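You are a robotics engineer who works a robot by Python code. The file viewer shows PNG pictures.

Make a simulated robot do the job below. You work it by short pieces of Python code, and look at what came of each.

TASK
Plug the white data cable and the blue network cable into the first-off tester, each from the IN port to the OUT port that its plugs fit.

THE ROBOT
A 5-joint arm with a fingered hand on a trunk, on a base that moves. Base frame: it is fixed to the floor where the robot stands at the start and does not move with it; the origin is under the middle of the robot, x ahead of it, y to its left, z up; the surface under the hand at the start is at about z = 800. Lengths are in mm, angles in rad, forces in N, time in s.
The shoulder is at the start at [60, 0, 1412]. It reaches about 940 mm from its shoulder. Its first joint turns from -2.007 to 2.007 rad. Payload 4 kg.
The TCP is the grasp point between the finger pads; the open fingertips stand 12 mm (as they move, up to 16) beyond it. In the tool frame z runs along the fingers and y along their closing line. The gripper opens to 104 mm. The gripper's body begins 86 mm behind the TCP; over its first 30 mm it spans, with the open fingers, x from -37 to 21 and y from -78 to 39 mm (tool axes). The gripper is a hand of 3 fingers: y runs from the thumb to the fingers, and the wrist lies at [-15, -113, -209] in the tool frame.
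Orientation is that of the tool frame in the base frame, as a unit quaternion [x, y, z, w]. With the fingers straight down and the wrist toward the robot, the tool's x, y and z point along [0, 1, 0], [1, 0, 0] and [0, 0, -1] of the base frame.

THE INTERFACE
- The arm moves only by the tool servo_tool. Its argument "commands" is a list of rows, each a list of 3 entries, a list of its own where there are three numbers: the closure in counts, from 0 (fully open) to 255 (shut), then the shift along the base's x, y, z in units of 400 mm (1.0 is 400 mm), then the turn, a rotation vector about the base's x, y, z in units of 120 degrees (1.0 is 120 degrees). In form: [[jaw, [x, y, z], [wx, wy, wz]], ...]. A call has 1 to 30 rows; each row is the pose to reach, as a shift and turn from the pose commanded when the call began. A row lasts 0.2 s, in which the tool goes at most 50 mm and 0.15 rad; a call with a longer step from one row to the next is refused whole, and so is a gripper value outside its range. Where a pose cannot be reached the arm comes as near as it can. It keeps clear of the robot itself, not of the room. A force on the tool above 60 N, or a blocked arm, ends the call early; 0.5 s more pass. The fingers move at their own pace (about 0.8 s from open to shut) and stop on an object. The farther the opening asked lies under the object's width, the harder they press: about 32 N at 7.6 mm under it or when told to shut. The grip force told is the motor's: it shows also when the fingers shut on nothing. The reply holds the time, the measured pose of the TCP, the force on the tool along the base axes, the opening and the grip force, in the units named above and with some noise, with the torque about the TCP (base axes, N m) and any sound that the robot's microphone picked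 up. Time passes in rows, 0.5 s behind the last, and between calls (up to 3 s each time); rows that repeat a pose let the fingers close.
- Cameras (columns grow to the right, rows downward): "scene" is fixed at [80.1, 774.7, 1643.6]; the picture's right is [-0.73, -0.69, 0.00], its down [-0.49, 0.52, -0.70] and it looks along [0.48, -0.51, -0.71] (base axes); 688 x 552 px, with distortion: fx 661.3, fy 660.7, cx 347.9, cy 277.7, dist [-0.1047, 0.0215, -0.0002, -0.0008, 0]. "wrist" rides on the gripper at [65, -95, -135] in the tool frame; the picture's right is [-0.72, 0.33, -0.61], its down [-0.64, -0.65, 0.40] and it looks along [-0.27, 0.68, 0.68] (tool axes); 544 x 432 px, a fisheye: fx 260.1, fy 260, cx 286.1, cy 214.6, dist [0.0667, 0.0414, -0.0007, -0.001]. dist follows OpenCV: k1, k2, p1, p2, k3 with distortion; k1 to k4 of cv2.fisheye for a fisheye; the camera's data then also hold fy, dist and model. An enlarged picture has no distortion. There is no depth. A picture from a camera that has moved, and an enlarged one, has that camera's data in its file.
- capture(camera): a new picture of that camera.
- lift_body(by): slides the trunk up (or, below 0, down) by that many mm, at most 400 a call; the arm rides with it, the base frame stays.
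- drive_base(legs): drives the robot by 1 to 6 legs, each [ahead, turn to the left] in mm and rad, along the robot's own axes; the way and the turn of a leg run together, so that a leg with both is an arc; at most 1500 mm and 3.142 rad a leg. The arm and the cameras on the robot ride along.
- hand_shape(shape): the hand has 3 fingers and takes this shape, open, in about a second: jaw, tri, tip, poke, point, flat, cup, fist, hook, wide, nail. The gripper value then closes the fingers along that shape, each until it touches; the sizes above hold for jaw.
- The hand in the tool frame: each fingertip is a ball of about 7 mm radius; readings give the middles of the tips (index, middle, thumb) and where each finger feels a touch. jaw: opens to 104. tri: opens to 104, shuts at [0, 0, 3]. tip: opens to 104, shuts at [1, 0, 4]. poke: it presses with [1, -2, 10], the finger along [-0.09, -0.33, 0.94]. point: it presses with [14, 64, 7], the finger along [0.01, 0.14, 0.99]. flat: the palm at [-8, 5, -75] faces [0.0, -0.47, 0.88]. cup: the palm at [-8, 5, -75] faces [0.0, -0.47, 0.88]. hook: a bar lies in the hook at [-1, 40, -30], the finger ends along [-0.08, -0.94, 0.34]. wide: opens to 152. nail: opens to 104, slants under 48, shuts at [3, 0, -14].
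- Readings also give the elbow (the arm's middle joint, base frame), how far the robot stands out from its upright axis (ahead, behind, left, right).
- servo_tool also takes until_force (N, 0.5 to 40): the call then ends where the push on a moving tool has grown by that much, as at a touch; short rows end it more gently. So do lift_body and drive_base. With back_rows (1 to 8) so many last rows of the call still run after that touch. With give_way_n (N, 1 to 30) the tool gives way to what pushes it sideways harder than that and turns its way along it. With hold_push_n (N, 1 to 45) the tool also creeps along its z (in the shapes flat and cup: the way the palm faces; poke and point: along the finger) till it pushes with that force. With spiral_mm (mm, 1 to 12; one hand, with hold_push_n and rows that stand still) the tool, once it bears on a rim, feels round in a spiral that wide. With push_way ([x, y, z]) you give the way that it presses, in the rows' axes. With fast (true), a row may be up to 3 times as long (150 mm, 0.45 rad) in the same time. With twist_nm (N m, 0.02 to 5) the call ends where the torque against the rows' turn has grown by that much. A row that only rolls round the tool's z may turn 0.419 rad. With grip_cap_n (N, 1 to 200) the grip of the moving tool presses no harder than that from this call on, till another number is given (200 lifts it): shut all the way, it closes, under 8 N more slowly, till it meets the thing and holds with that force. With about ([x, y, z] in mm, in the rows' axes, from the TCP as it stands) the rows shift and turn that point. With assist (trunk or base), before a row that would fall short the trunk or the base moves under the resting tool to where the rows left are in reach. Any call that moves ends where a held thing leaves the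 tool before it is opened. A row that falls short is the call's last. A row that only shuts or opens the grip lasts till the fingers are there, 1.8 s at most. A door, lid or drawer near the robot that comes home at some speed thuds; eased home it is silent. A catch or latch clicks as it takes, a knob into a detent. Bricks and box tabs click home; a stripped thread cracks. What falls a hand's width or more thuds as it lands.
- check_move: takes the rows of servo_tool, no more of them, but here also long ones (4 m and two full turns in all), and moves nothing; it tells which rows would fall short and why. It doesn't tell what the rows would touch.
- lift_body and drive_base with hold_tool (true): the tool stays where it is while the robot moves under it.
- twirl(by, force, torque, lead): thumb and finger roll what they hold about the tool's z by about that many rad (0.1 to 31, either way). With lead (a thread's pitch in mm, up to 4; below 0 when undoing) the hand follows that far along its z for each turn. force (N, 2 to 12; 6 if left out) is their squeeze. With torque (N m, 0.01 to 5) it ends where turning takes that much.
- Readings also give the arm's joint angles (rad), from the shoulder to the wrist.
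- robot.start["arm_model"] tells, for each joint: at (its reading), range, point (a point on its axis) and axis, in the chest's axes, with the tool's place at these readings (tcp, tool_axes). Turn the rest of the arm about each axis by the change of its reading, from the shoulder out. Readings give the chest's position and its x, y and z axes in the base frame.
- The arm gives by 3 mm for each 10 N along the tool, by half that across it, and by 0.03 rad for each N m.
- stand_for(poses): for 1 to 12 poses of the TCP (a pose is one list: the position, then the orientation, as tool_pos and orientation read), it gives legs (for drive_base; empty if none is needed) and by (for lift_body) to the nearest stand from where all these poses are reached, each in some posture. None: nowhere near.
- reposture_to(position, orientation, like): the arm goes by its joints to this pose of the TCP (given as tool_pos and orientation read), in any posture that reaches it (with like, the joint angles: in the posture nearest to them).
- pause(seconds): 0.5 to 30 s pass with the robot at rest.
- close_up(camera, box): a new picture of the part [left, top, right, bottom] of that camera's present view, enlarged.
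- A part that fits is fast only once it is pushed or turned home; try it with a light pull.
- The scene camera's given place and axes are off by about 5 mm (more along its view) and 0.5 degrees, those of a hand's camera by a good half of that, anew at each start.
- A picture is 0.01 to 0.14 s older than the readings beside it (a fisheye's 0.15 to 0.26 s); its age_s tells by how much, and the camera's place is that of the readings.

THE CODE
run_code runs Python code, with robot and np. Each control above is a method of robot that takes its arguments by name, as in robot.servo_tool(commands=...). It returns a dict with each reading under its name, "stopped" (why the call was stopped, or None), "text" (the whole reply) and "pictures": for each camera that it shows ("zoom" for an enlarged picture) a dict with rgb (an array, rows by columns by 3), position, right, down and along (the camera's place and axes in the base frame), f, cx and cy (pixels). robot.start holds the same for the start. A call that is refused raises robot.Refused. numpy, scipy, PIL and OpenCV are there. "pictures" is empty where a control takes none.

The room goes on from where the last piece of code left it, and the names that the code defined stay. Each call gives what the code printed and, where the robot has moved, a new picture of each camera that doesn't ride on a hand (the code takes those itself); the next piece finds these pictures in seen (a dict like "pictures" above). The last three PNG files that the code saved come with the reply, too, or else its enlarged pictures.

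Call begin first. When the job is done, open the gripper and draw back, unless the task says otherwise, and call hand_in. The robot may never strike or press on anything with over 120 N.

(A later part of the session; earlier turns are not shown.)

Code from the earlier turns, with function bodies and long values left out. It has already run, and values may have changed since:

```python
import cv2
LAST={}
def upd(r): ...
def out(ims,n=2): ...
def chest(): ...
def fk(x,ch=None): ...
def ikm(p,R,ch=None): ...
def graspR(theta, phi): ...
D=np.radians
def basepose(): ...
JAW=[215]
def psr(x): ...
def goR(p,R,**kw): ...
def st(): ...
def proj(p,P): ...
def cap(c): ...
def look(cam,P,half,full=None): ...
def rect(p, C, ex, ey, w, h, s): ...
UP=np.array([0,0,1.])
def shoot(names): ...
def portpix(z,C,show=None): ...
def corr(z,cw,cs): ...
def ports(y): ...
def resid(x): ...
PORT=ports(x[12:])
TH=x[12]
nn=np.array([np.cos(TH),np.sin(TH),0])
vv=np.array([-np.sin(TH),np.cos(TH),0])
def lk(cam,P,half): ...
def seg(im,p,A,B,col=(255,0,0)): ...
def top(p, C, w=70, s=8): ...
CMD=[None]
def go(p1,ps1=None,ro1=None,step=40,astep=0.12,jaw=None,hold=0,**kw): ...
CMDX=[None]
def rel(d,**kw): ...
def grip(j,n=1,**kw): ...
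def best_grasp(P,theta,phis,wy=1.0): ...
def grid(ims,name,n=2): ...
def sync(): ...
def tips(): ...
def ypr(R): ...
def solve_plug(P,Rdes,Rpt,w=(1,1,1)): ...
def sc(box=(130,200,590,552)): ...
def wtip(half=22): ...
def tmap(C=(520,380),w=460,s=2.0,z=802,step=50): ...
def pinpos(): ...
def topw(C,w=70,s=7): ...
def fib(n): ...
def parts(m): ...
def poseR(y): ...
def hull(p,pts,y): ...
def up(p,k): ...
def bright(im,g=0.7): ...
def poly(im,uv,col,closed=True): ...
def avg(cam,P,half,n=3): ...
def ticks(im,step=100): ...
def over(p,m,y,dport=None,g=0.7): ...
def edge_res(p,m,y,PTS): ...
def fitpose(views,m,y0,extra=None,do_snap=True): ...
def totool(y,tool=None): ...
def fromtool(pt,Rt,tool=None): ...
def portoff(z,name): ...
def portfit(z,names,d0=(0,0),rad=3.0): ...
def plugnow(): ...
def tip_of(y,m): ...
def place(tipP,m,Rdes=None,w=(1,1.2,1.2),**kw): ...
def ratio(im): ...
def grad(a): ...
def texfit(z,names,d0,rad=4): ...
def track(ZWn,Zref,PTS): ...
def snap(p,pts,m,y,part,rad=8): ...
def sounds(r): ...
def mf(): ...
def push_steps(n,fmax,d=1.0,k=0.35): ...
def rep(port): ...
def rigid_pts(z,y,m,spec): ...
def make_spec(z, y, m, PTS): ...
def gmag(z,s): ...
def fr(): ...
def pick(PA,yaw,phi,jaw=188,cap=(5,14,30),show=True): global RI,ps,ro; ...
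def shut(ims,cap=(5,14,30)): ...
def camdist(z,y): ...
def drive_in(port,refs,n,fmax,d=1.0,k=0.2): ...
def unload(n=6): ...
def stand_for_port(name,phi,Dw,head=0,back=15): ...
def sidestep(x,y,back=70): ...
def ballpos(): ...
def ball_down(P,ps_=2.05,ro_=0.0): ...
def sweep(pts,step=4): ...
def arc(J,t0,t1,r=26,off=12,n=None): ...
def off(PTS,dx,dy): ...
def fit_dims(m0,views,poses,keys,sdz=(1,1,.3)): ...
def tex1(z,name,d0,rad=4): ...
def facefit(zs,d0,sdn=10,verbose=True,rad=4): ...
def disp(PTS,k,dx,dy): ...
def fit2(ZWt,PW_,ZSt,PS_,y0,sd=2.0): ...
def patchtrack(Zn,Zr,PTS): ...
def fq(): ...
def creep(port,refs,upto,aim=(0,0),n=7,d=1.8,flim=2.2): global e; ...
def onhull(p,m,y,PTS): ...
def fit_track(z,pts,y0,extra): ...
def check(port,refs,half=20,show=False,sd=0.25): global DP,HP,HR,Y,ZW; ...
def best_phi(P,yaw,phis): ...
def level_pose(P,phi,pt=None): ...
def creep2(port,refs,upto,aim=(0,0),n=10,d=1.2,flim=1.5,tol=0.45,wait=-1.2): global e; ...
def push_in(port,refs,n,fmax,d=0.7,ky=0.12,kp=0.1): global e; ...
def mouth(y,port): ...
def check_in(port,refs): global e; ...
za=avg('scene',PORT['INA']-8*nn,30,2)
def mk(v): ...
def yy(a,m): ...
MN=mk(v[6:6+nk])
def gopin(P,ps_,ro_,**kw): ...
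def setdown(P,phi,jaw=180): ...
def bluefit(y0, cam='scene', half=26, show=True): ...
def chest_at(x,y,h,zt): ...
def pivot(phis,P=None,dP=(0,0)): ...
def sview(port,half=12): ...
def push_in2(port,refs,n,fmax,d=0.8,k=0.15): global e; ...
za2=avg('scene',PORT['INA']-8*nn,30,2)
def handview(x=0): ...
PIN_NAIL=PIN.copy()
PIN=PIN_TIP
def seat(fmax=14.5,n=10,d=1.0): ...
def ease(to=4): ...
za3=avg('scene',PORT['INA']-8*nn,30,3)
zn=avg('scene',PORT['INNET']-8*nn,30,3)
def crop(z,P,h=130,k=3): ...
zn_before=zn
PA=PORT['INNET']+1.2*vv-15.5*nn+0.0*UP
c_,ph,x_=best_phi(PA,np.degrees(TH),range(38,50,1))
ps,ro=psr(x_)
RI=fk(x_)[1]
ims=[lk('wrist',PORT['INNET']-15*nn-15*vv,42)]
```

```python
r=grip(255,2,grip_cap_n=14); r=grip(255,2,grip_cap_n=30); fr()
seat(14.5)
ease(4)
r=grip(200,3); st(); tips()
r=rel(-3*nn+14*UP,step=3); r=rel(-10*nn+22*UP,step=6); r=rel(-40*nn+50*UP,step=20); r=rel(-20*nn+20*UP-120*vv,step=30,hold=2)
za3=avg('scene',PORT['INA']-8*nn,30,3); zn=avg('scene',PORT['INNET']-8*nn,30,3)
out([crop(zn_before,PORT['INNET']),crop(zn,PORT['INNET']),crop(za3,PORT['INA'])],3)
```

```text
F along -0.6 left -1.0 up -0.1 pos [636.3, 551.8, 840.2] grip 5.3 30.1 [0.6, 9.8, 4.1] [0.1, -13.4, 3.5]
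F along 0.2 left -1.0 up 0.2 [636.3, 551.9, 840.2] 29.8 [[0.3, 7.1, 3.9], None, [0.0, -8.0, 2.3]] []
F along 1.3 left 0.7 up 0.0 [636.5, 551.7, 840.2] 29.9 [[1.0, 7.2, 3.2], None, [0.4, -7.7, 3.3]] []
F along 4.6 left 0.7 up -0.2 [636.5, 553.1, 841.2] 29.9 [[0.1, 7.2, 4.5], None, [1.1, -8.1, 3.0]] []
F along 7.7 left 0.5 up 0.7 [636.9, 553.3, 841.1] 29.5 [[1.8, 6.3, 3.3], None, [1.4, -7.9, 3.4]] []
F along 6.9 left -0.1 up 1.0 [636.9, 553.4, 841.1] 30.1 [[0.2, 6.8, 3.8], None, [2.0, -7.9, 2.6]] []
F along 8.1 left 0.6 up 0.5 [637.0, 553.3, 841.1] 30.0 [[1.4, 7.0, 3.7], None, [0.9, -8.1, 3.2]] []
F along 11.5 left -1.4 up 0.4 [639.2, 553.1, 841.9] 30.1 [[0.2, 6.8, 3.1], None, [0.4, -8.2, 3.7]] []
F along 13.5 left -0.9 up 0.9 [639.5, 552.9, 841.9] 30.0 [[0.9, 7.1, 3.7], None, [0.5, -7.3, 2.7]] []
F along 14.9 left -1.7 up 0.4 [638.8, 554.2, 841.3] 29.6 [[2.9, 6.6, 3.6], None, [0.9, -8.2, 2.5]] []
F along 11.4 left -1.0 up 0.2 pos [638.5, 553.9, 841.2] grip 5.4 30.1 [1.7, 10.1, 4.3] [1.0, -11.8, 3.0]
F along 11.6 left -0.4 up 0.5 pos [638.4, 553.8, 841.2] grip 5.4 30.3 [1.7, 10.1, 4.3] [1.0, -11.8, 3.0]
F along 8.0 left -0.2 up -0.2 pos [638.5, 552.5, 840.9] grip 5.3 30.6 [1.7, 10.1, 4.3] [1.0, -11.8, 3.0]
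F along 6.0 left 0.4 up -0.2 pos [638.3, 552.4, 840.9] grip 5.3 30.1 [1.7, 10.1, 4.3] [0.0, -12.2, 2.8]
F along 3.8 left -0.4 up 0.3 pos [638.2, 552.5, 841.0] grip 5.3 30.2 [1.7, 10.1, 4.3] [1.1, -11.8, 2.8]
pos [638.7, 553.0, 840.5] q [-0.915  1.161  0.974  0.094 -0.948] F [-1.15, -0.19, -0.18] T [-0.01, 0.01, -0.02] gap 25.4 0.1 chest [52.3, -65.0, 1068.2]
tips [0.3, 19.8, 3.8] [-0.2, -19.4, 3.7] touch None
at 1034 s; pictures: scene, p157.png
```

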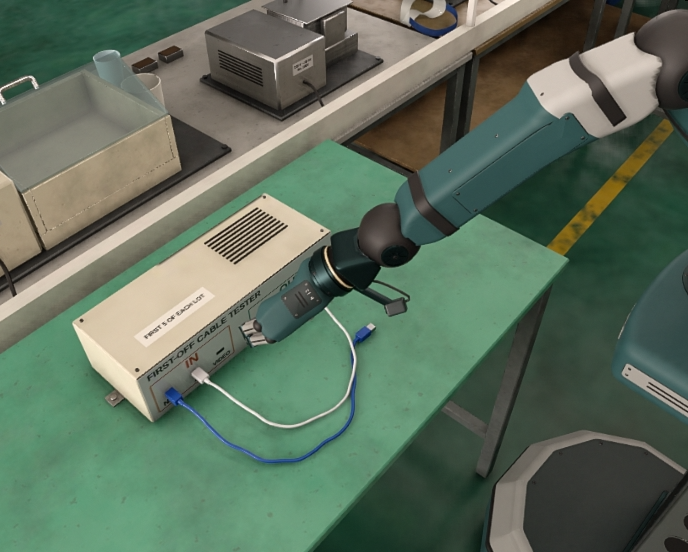

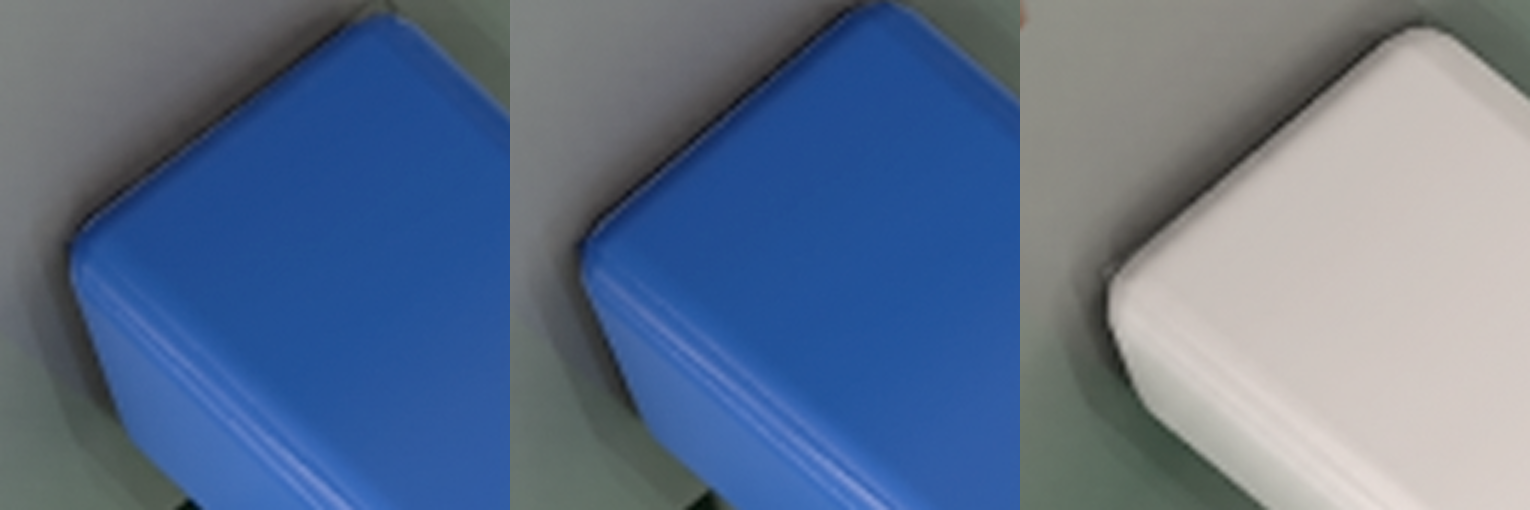

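```python
YN1,a=bluefit([535,258,806,-91])
PA=YN1[:3]+1.0*poseR(YN1)[:,0]; PA[2]=808
c_,ph,x_=best_phi(PA,YN1[3],range(-46,-24,1)); print(c_,ph,x_.round(2)); ps,ro=psr(x_); RI=fk(x_)[1]
grip(188,1)
go([540,250,940],2.4,0,step=30); go(PA+[0,0,70]-RI@PIN,ps,ro,step=25)
sync(); go(PA+[0,0,24]-RI@PIN,ps,ro,step=10,hold=2); st(); print(pinpos().round(1)); tips()
zw=up(lk('wrist',YN1[:3]+[0,0,8],42),1.5); zs=up(avg('scene',YN1[:3]+[0,0,8],45,1),1.2)
out([over(zw,MN,YN1,None),zs['rgb']],2)
```

```text
blue plug [534.7 258.  806.4 -91.4   0.    0. ]
0.2884187225398351 -32 [-0.61  0.66  2.22 -0.56  0.8 ]
pos [537.1, 255.0, 835.3] q [-0.604  0.59   2.232 -0.51   0.798] F [0.24, 0.17, -0.38] T [-0.05, -0.02, 0.0] gap 28.3 0.1 chest [52.1, -65.2, 1068.2]
[536.7 257.  832.7]
tips [-0.5, 20.0, 3.5] [-0.2, -22.4, 3.0] touch None
at 1041 s; pictures: scene, p158.png
```

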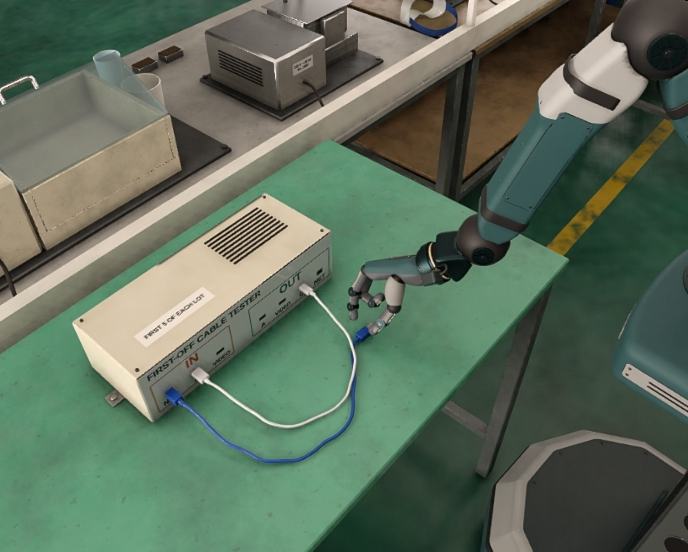

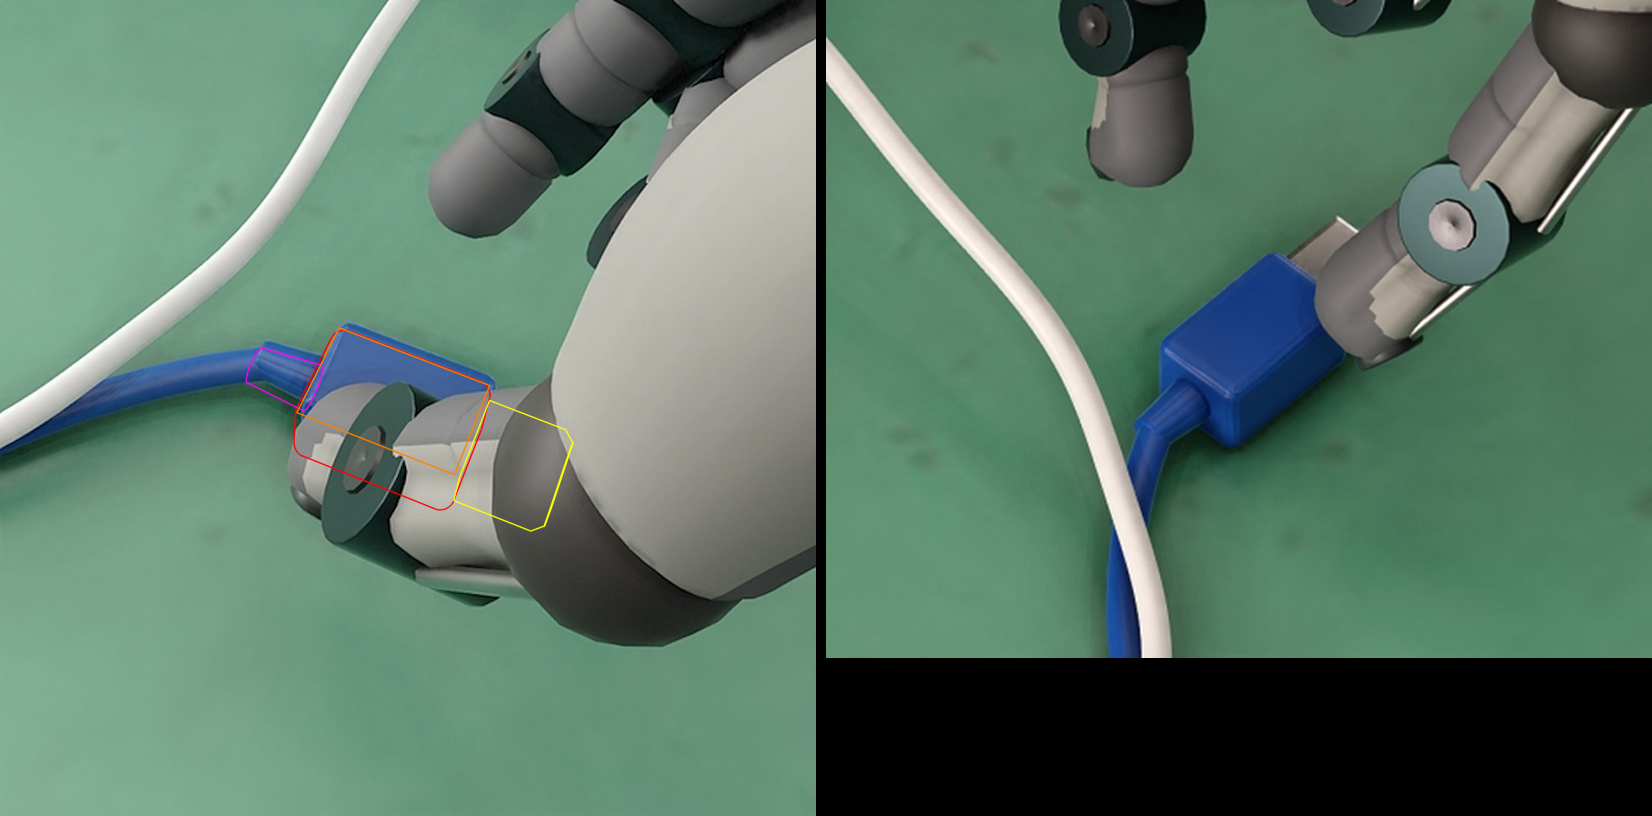

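```python
sync(); rel(np.r_[(PA-pinpos())[:2]*0.7,-10],step=4)
r=rel([0,0,-18],step=1,until_force=2.5); print(pinpos().round(1)); tips()
ims=[wtip(28)]
r=rel([0,0,0.8]); r=grip(255,3,grip_cap_n=6); st(); tips(); ims.append(wtip(28))
r=rel([-8,-55,2.5],step=5,hold=2); st(); tips(); print(pinpos().round(1)); ims.append(wtip(28))
out([bright(i['rgb'],0.8) for i in ims],3)
out([up(avg('scene',pinpos()+[0,40,0],90,1),1.2)['rgb']],1)
```

```text
STOP stopped in row 14: the force on the tool changed by as much as was asked; the commanded pose now lies on the row's line, as far along as the tool got
[535.6 256.3 809.6]
tips [-0.5, 20.0, 3.5] [-0.6, -20.8, 3.4] touch [None, None, [-4.9, -23.3, 12.4]]
pos [536.0, 254.4, 812.1] q [-0.606  0.656  2.22  -0.562  0.799] F [0.14, 0.03, 0.29] T [0.0, -0.03, -0.01] gap 12.3 2.8 chest [52.2, -65.1, 1068.2]
tips [0.3, 12.3, 4.1] [0.1, -13.0, 2.7] touch [[-0.6, 7.0, 3.5], None, [0.2, -6.7, 2.9]]
pos [527.7, 199.3, 815.5] q [-0.522  0.607  2.349 -0.644  0.798] F [-0.1, -0.12, -0.18] T [-0.01, 0.04, -0.04] gap 12.3 2.6 chest [52.2, -65.0, 1068.2]
tips [0.3, 12.3, 4.1] [0.1, -13.0, 2.7] touch [[0.2, 8.4, 3.8], None, [0.4, -6.7, 2.9]]
[527.4 201.3 812.9]
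at 1050 s; pictures: scene, p159.png, p160.png
```

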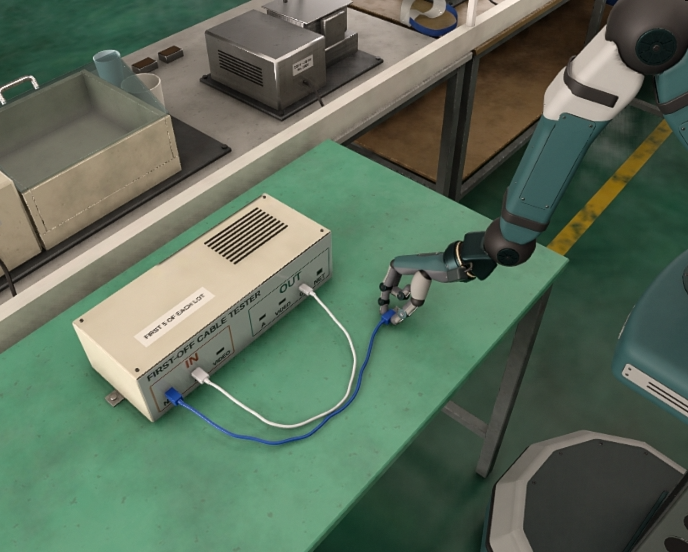

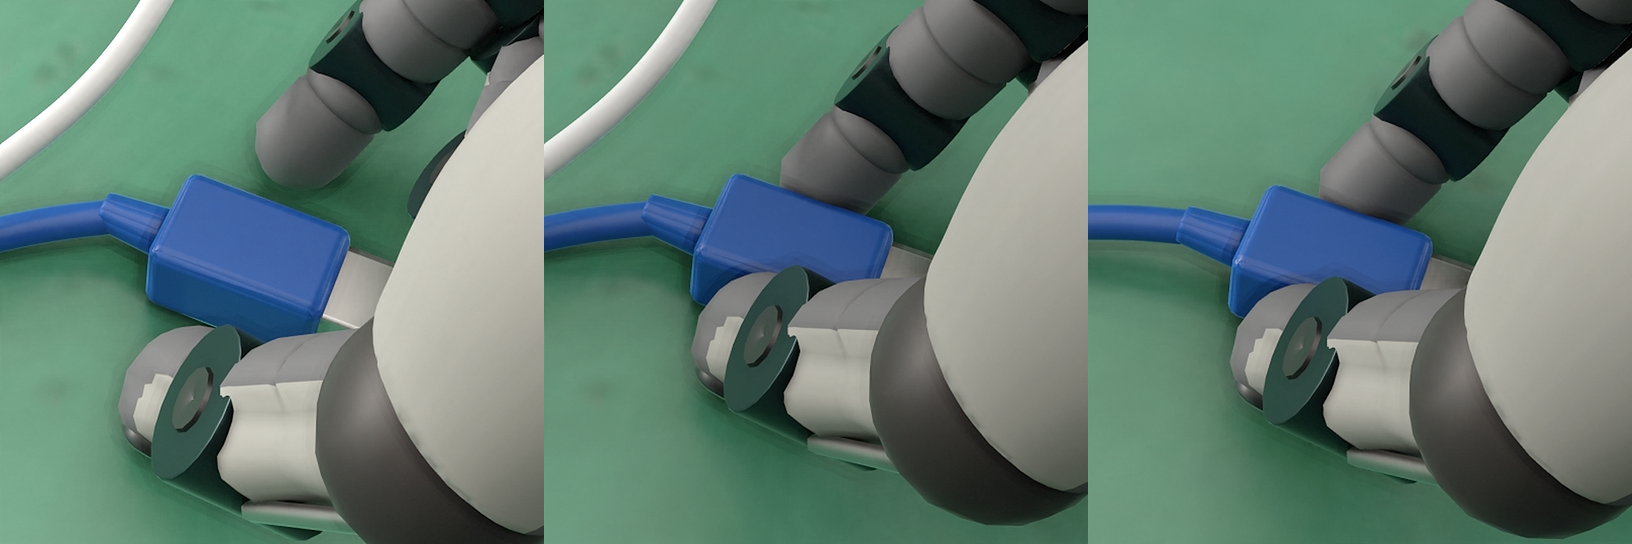

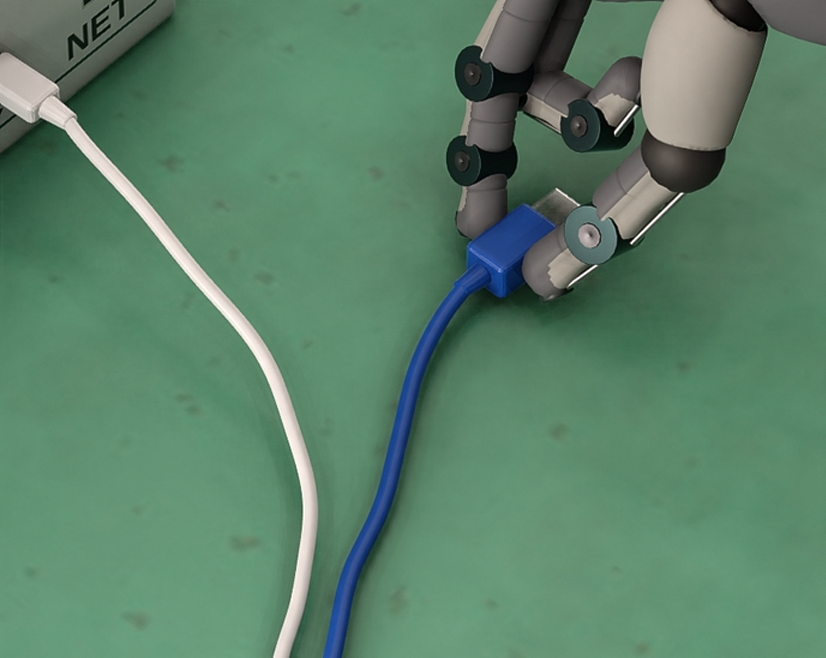

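```python
r=rel([0,0,-6],step=1,until_force=1.5); print(pinpos().round(1)); CMD[0]=None; CMDX[0]=None
def pivot(phis,P=None,dP=(0,0),ft=1.2):
    P=pinpos().copy() if P is None else P
    for ph in phis:
        P[:2]+=dP
        x_,R_,yw,er=level_pose(P,ph); a,b=psr(x_)
        r=go(P-R_@PIN,a,b,step=4,astep=0.04,hold=2); F=np.array(LAST.get('mean force',LAST['contact_force'])); print(ph,round(yw,1),pinpos().round(1),F,LAST['finger_force'],LAST.get('touch'))
        P[2]+=np.clip((F[2]-ft)*0.2,-0.5,1.5)
        T=LAST.get('touch') or [None]*3
        if T[0] is None or T[2] is None or LAST['finger_gap']<5: print('lost?'); break
    return P
P=pivot([-26,-20,-14,-8,-2,4],dP=(0.5,0.5)); ims=[wtip(28)]
ims.append(avg('scene',pinpos(),35,1))
out([bright(i['rgb'],0.8) for i in ims],2)
```

```text
STOP stopped in row 6: the force on the tool changed by as much as was asked; the commanded pose now lies on the row's line, as far along as the tool got
[526.  201.3 808.9]
-26 -91.4 [527.4 201.5 810.6] [ 0.21 -0.33  0.16] 3.6 [[-0.1, 7.8, 4.3], None, [0.1, -6.8, 3.5]]
-20 -85.3 [527.8 202.9 809.6] [ 0.18 -0.08  0.31] 2.9 [[0.6, 8.5, 4.4], None, [0.1, -6.5, 2.2]]
-14 -78.2 [528.2 203.7 809.3] [ 0.46 -0.33  1.9 ] 2.9 [[-2.0, 10.7, 7.8], None, [-0.1, -7.0, 2.0]]
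-8 -70.2 [529.  203.9 809.5] [ 0.32  0.15 -0.04] 2.9 [[1.2, 8.5, 3.8], None, [0.0, -6.3, 1.9]]
-2 -61.7 [529.4 203.3 809.2] [ 0.17  0.19 -0.29] 2.9 [[1.6, 7.9, 4.4], None, [0.4, -7.1, 1.6]]
4 -53.0 [530.6 205.6 809.3] [-0.15 -0.16  0.26] 2.9 [[0.2, 7.5, 4.0], None, [0.2, -6.1, 2.9]]
at 1060 s; pictures: scene, p161.png
```

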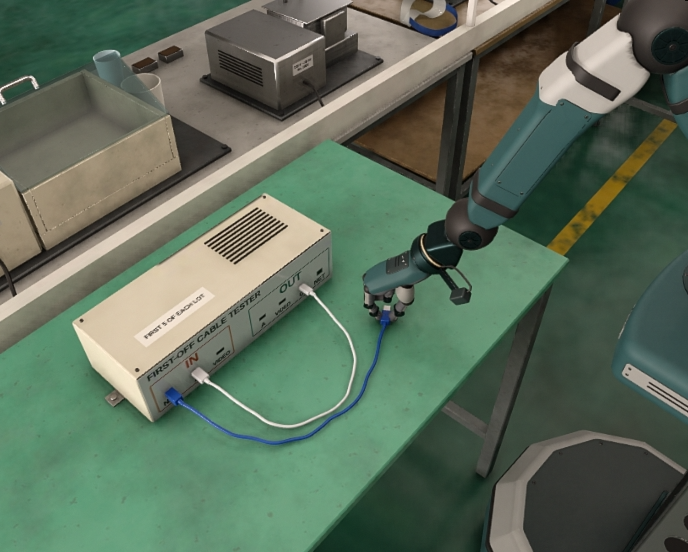

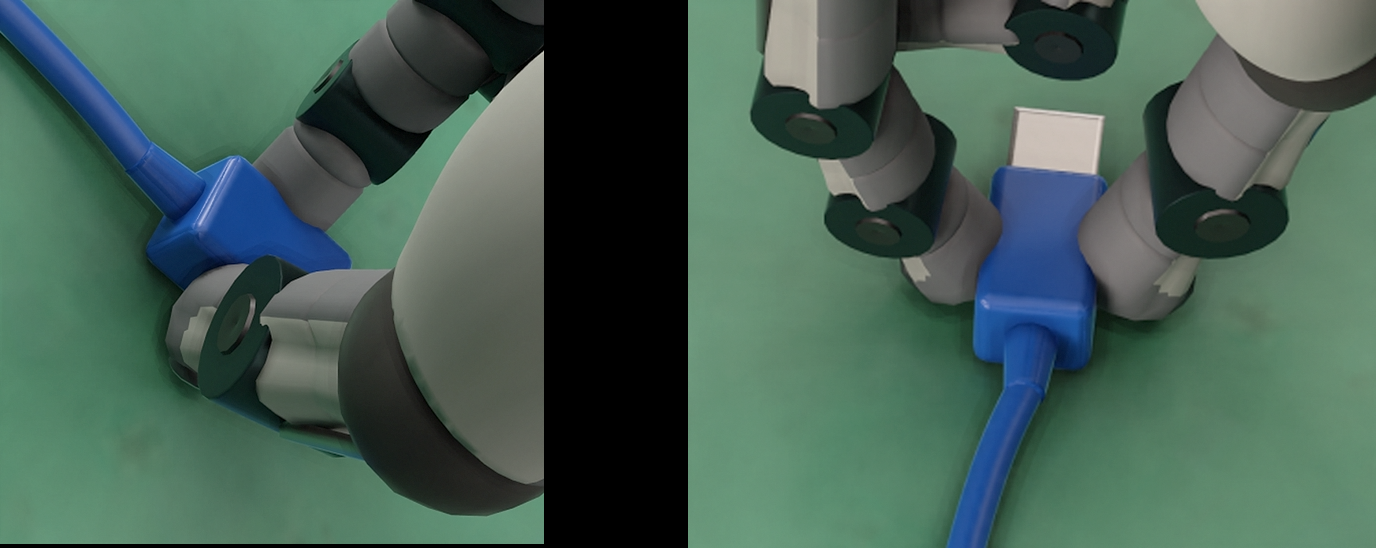

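```python
P=pivot([10,16,22,28,34,40,46,52],P,dP=(1.5,0.8)); ims=[wtip(28)]
r=grip(188,3); ims.append(wtip(28))
rel([0,0,20],step=6); rel([0,0,60],step=20); go([520,40,1000],2.3,-0.55,step=35)
YN1,a=bluefit([545,212,806,-20])
out([bright(i['rgb'],0.8) for i in ims]+[a],3)
out([tmap((560,330),460,1.8)],1)
```

```text
10 -44.5 [531.8 204.4 808.1] [ 0.47 -1.03  3.31] 5.9 [[1.6, 8.2, 5.4], None, [1.2, -8.9, 3.3]]
16 -36.7 [534.6 206.7 810.1] [ 0.12 -0.26 -0.15] 2.5 [[0.7, 7.5, 4.3], None, [-0.9, -6.9, 2.4]]
22 -29.7 [534.2 208.  809.4] [ 0.11 -0.23  3.07] 6.1 [[1.4, 9.0, 6.7], None, [1.5, -9.1, 5.0]]
28 -23.6 [536.1 205.7 810.3] [-0.18  0.5   0.97] 2.8 [[2.1, 9.0, 4.9], None, [1.2, -7.1, 3.2]]
34 -18.5 [537.3 209.1 811.1] [-0.59 -0.04 -0.17] 3.1 [[1.0, 8.6, 3.6], None, [0.0, -8.1, 3.0]]
40 -14.2 [538.3 210.  808.8] [ 0.45 -0.29  1.56] 3.2 [[2.2, 8.0, 4.7], None, [-0.4, -7.4, 3.2]]
46 -10.6 [541.5 208.9 810.4] [-0.41  0.24  0.78] 3.4 [[1.0, 6.2, 4.0], None, [-0.3, -8.3, 4.0]]
52 -7.7 [543.2 209.9 808.8] [0.45 0.16 0.55] 3.0 [[1.8, 8.2, 3.5], None, [-0.8, -8.2, 3.4]]
blue plug [539.  228.2 806.4 -64.2   0.    0. ]
at 1078 s; pictures: scene, p162.png, p163.png
```

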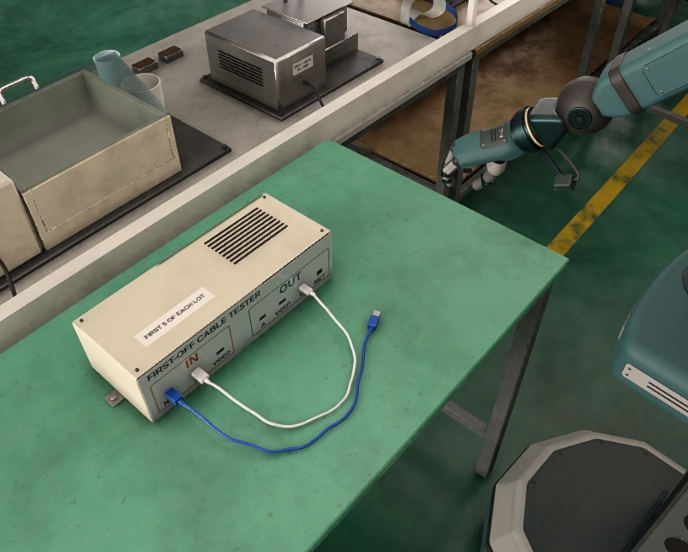

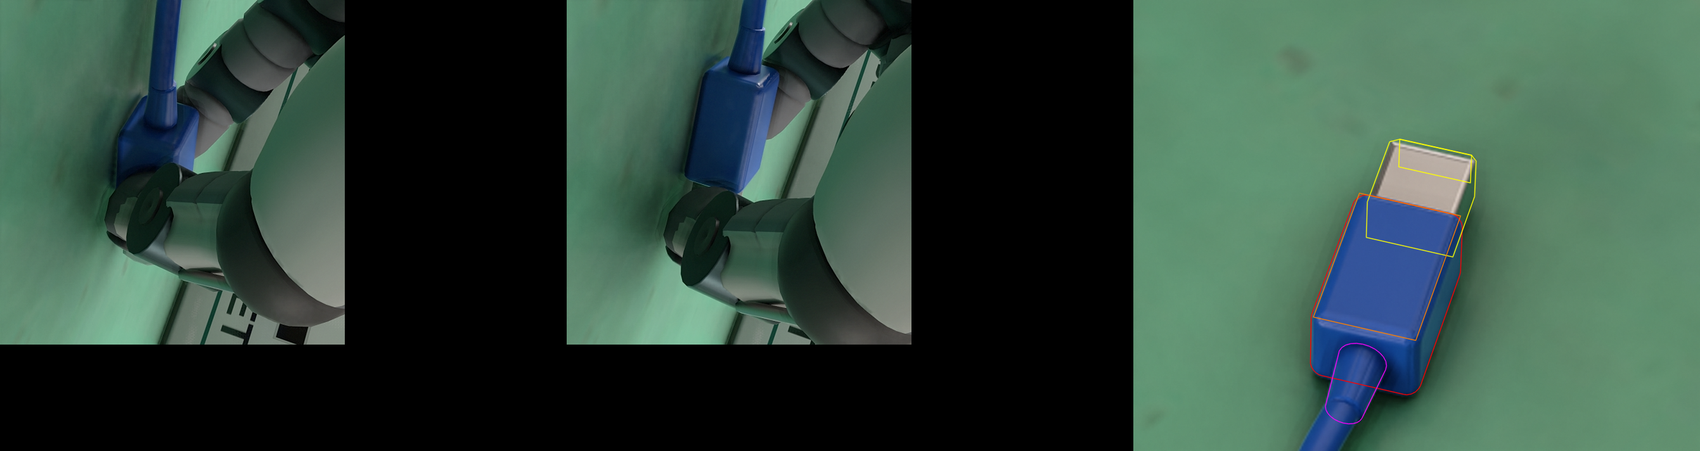

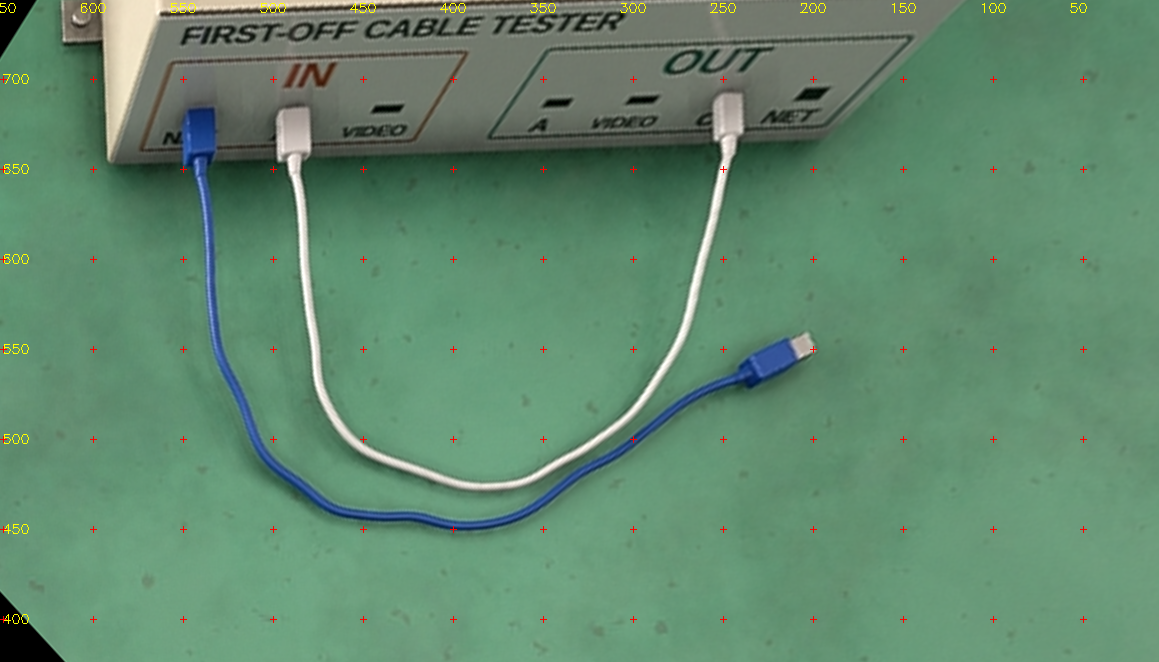

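```python
PIN=PIN_NAIL
ch0=chest(); print(basepose())
for (bx,by) in [(75,-345),(90,-340),(100,-345),(100,-330)]:
    for zt in [1068]:
        ch=chest_at(bx,by,-0.03,zt)
        for ph in [41,44]:
            R=graspR(TH,D(ph)); o=[]
            for back in [35,12]:
                x_,e_,er=ikm(PORT['ONET']-back*nn-R@PIN,R,ch); o+=[x_.round(2),round(e_,1),er.round(1)]
            print(bx,by,zt,ph,*o)
        for ph in [-30,-25]:
            R=graspR(D(YN1[3]),D(ph)); x_,e_,er=ikm(YN1[:3]-R@PIN,R,ch); print('   pick',ph,x_.round(2),round(e_,1),er.round(1))
```

```text
(np.float64(52.2), np.float64(-65.2), np.float64(-0.023702672165223655))
75 -345 1068 41 [-0.91  1.02  1.29 -0.1  -0.97] 0.0 [-0.2 -0.3 -0.5] [-0.88  1.07  1.2  -0.05 -0.99] 0.1 [-0.6 -0.7 -1.2]
75 -345 1068 44 [-0.91  1.02  1.32 -0.16 -1.  ] 0.1 [0.3 0.4 0.6] [-0.89  1.06  1.23 -0.11 -1.02] 0.0 [-0.1 -0.1 -0.2]
   pick -30 [-0.95  0.98  1.51 -0.15  0.68] 0.3 [-2.1 -2.8 -3.5]
   pick -25 [-0.95  0.98  1.48 -0.08  0.63] 0.1 [-0.8 -1.1 -1.2]
90 -340 1068 41 [-0.92  0.99  1.36 -0.14 -0.97] 0.0 [-0.  -0.  -0.1] [-0.89  1.03  1.28 -0.09 -0.98] 0.1 [-0.4 -0.5 -0.9]
90 -340 1068 44 [-0.92  0.99  1.39 -0.2  -1.  ] 0.1 [0.5 0.6 1. ] [-0.9   1.03  1.31 -0.15 -1.01] 0.0 [0.1 0.1 0.2]
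   pick -30 [-0.96  0.95  1.57 -0.18  0.69] 0.3 [-1.9 -2.5 -3.1]
   pick -25 [-0.96  0.95  1.54 -0.11  0.63] 0.1 [-0.6 -0.8 -0.9]
100 -345 1068 41 [-0.93  0.98  1.38 -0.14 -0.96] 0.0 [0.2 0.3 0.4] [-0.91  1.02  1.3  -0.1  -0.97] 0.0 [-0.2 -0.2 -0.4]
100 -345 1068 44 [-0.93  0.98  1.4  -0.2  -0.99] 0.1 [0.7 0.9 1.5] [-0.91  1.02  1.32 -0.16 -1.  ] 0.1 [0.3 0.4 0.7]
   pick -30 [-0.97  0.95  1.58 -0.19  0.7 ] 0.2 [-1.6 -2.2 -2.7]
   pick -25 [-0.97  0.95  1.55 -0.11  0.65] 0.0 [-0.3 -0.4 -0.5]
100 -330 1068 41 [-0.92  0.96  1.44 -0.17 -0.97] 0.0 [-0. -0. -0.] [-0.9   0.99  1.36 -0.13 -0.98] 0.1 [-0.4 -0.5 -0.8]
100 -330 1068 44 [-0.92  0.95  1.46 -0.23 -1.  ] 0.1 [0.5 0.6 1.1] [-0.9   0.99  1.38 -0.19 -1.01] 0.0 [0.1 0.1 0.2]
   pick -30 [-0.96  0.92  1.63 -0.22  0.69] 0.3 [-1.8 -2.5 -3.1]
   pick -25 [-0.96  0.92  1.6  -0.14  0.64] 0.1 [-0.5 -0.7 -0.8]
at 1078 s; pictures: none, as the robot has not moved
```

```python
go([494,212,1000],2.3,-0.5,step=35)
upd(robot.hand_shape(shape='nail')); JAW[0]=180
sidestep(103,-352,back=72); st(); print(basepose())
YN1,a=bluefit([539,228,806,-64])
PA=YN1[:3]-2.0*poseR(YN1)[:,0]; PA[2]=807
c_,ph,x_=best_phi(PA,YN1[3],range(-34,-12,1)); print(c_,ph,x_.round(2))
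for p_ in [40,42,44,46]:
    R=graspR(TH,D(p_)); print(p_,ikm(PORT['ONET']-16*nn-R@PIN,R)[2].round(1))
```

```text
None [ -15.2  -356.5    -1.55]
None [ 105.    -351.6      0.023]
pos [530.2, -55.7, 998.7] q [-0.663  0.012  2.335 -0.042 -0.496] F [-0.2, -0.1, -0.4] T [-0.01, 0.0, 0.05] gap 90.6 0.1 chest [105.0, -351.6, 1068.7]
(np.float64(105.0), np.float64(-351.6), np.float64(0.02310278579638476))
blue plug [539.  228.2 806.4 -64.1   0.    0. ]
0.30821412163623224 -25 [-0.93  0.95  1.54 -0.11  0.65]
40 [-0.2 -0.2 -0.3]
42 [0.2 0.3 0.4]
44 [0.5 0.7 1.1]
46 [0.8 1.  1.9]
at 1094 s; pictures: scene, 2147_zoom.png, 2148_zoom.png
```

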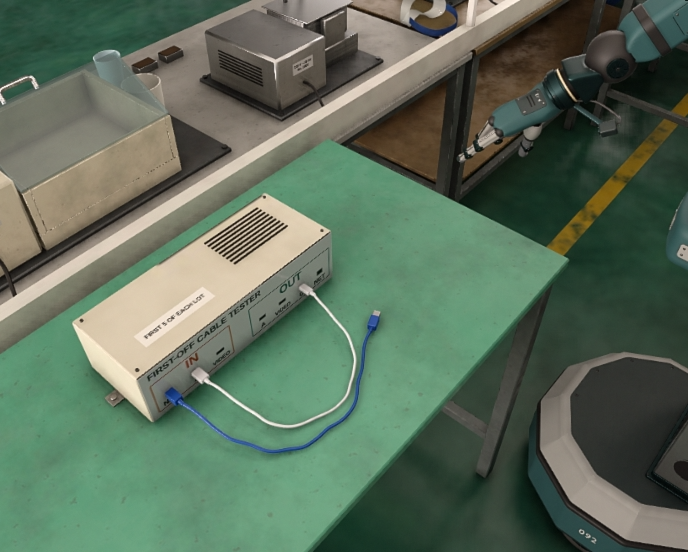

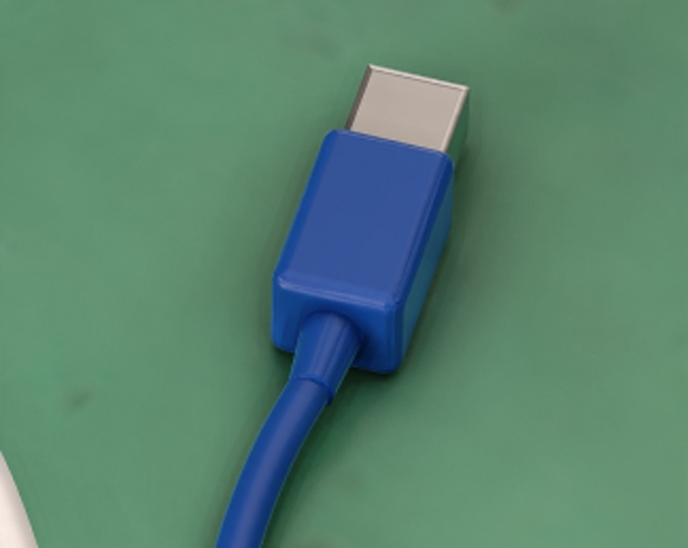

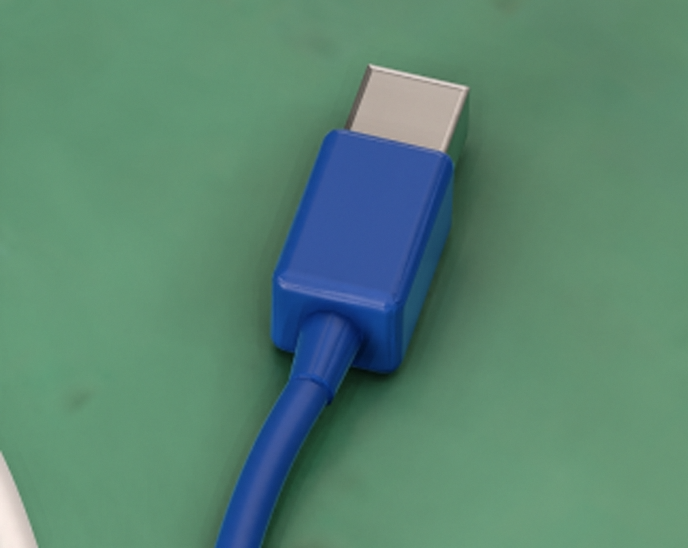

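```python
PA=YN1[:3]-0.5*poseR(YN1)[:,0]; PA[2]=807
ps,ro=psr(x_); RI=fk(x_)[1]
grip(188,5)
go([535,150,950],2.4,0.2,step=35); go(PA+[0,0,60]-RI@PIN,ps,ro,step=25)
sync(); go(PA+[0,0,22]-RI@PIN,ps,ro,step=10,hold=2); st(); print(pinpos().round(1)); tips()
zw=up(lk('wrist',YN1[:3]+[0,0,8],42),1.5); zs=up(avg('scene',YN1[:3]+[0,0,8],50,1),1.2)
out([over(zw,MN,YN1,None),zs['rgb']],2)
```

```text
pos [534.9, 231.8, 814.1] q [-0.932  0.901  1.564 -0.087  0.656] F [-0.3, -0.26, -0.07] T [-0.02, 0.01, 0.03] gap 27.6 0.1 chest [104.7, -351.4, 1067.7]
[536.3 228.7 828.5]
tips [1.8, 21.3, -13.5] [2.5, -22.5, -14.5] touch None
at 1104 s; pictures: scene, p164.png
```

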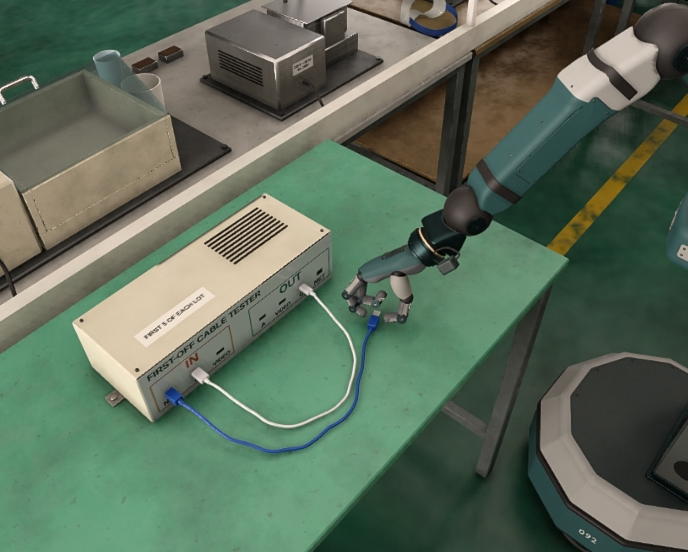

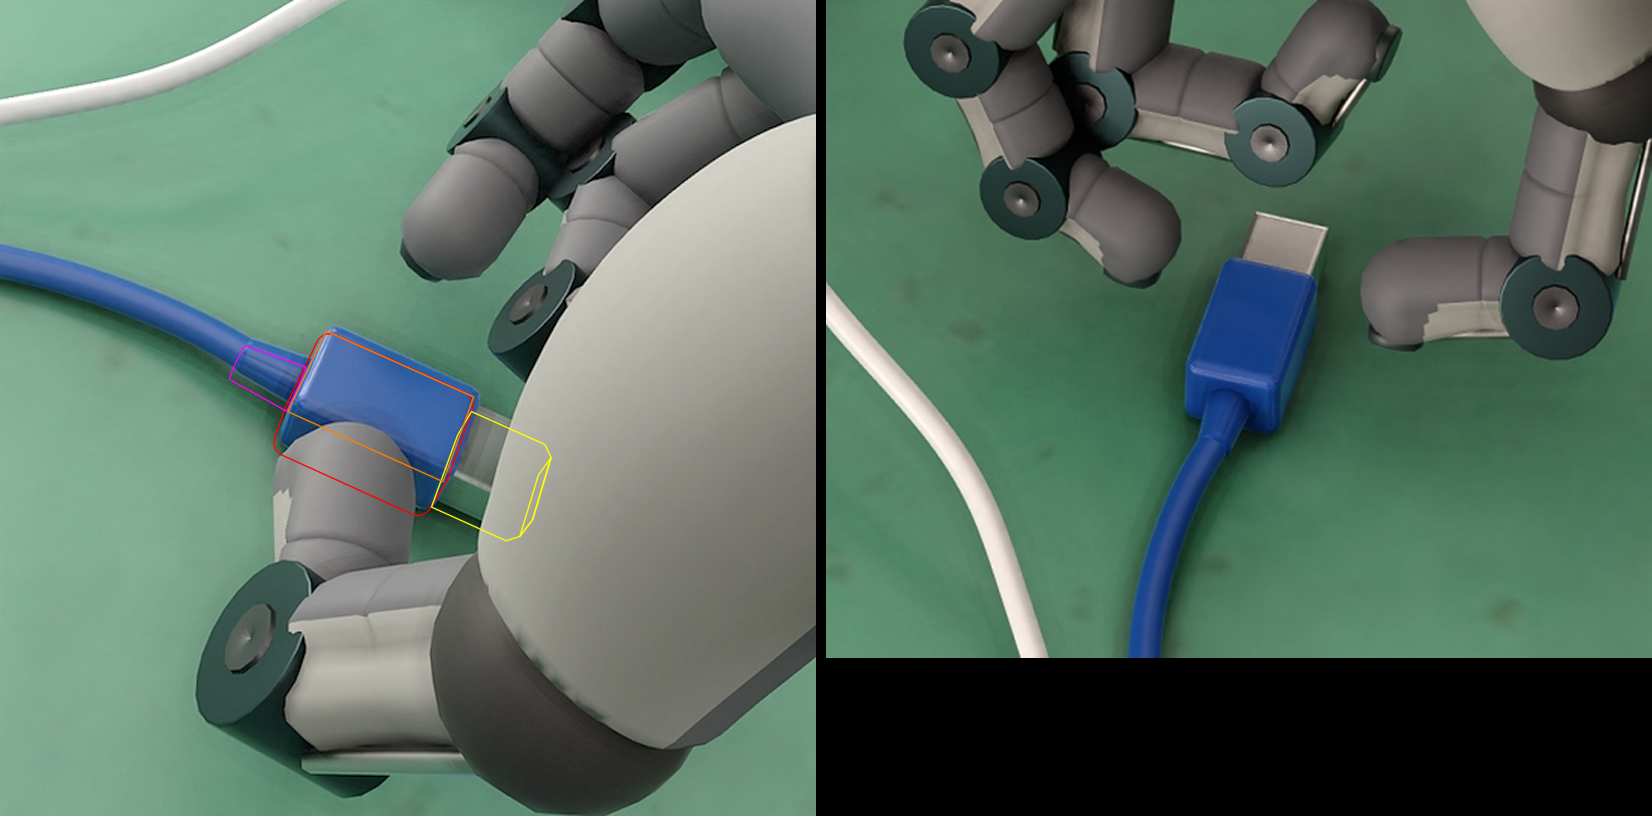

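```python
sync(); rel(np.r_[(PA-pinpos())[:2]*0.7,-7],step=4)
r=rel([0,0,-18],step=1,until_force=1.5); print(pinpos().round(1)); tips()
ims=[wtip(28)]
r=rel([0,0,0.8],hold=2); print(pinpos().round(1)); r=grip(255,3,grip_cap_n=4); st(); tips(); ims.append(wtip(28)); ims.append(avg('scene',pinpos(),35,1))
out([bright(i['rgb'],0.8) for i in ims],3)
```

```text
STOP stopped in row 17: the force on the tool changed by as much as was asked; the commanded pose now lies on the row's line, as far along as the tool got
[538.2 227.9 808.6]
tips [1.8, 21.3, -13.5] [2.5, -22.5, -14.5] touch [None, [-13.1, 8.0, -24.3], [-2.7, -23.9, -6.6]]
[538.1 227.6 809.2]
pos [536.8, 230.8, 794.8] q [-0.93   0.942  1.55  -0.115  0.654] F [-0.06, -0.07, -0.14] T [0.0, 0.02, 0.02] gap 10.5 3.7 chest [104.7, -351.4, 1067.7]
tips [2.9, 12.9, -12.4] [2.4, -14.2, -15.0] touch [[2.3, 5.6, -11.9], None, [1.8, -9.7, -12.3]]
at 1111 s; pictures: scene, p165.png
```

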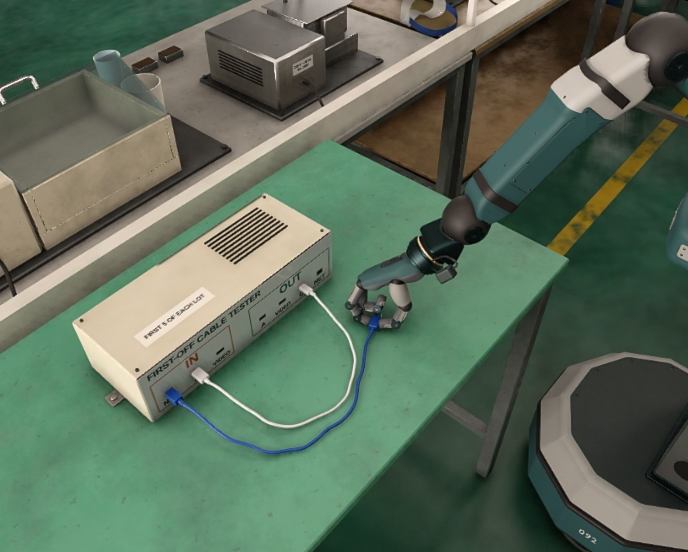

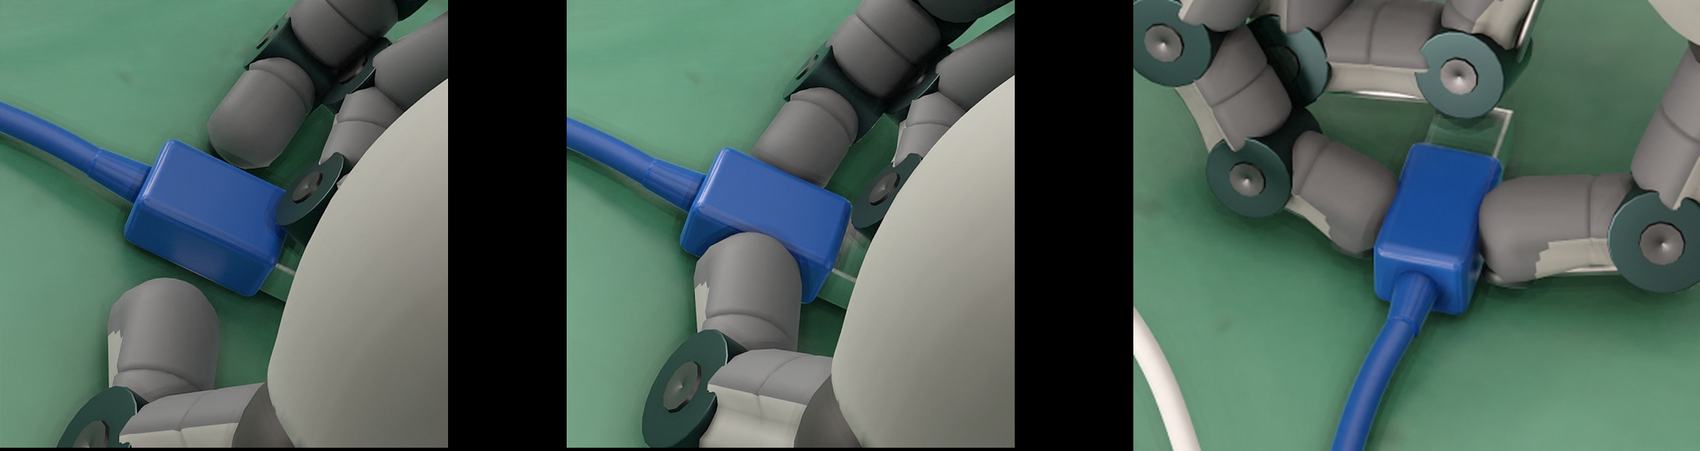

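```python
CMD[0]=None; CMDX[0]=None
P=pinpos().copy(); P[2]-=0.5
P=pivot([-19,-13,-7,-1,5,11],P,dP=(0.5,-2.0),ft=1.5); ims=[wtip(28)]
P=pivot([17,23,29,35,40,45],P,dP=(1.0,-1.0),ft=1.5); ims.append(wtip(28))
out([bright(up(i,1.3)['rgb'],0.8) for i in ims],2)
```

```text
-19 -58.8 [538.1 226.3 811.3] [ 0.55  0.01 -0.42] 3.9 [[2.4, 5.9, -11.5], None, [3.1, -9.0, -13.1]]
-13 -52.0 [539.1 223.8 809.9] [-0.05 -0.05  1.05] 4.7 [[2.6, 6.3, -10.9], None, [2.1, -9.2, -14.3]]
-7 -44.4 [540.5 220.1 809.9] [0.   0.58 1.31] 4.3 [[3.3, 6.1, -12.0], None, [2.2, -9.0, -13.3]]
-1 -36.3 [539.4 220.2 808.5] [-0.05  0.14  1.38] 4.2 [[2.8, 5.8, -11.8], None, [2.2, -8.7, -13.1]]
5 -28.1 [538.5 218.2 809. ] [0.7  0.73 1.67] 3.9 [[2.9, 6.5, -13.2], None, [1.1, -8.8, -12.4]]
11 -20.2 [541.2 216.2 809.4] [-0.16  0.33  0.88] 3.8 [[2.7, 5.6, -13.0], None, [2.3, -9.2, -12.6]]
17 -12.9 [543.3 213.8 809.7] [0.17 0.31 0.41] 3.8 [[3.9, 5.9, -12.3], None, [1.7, -9.4, -12.2]]
23 -6.4 [543.  213.9 810. ] [0.43 0.21 1.26] 3.8 [[4.5, 7.0, -14.4], None, [1.1, -9.2, -11.6]]
29 -0.8 [544.2 212.7 809.6] [ 0.17 -0.36  0.4 ] 3.8 [[4.7, 6.2, -13.8], None, [1.9, -8.6, -12.7]]
35 3.9 [544.7 212.4 810.3] [-0.13 -0.03  0.61] 4.2 [[4.4, 7.1, -13.1], None, [2.5, -8.8, -12.7]]
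40 7.2 [544.6 209.8 809.6] [-0.42  0.46  0.97] 4.1 [[3.8, 5.8, -13.5], None, [1.9, -9.3, -13.4]]
45 10.0 [548.  209.6 808.3] [-0.28  0.76  1.42] 3.6 [[4.3, 7.1, -12.7], None, [1.6, -9.1, -12.3]]
at 1128 s; pictures: scene, p166.png
```

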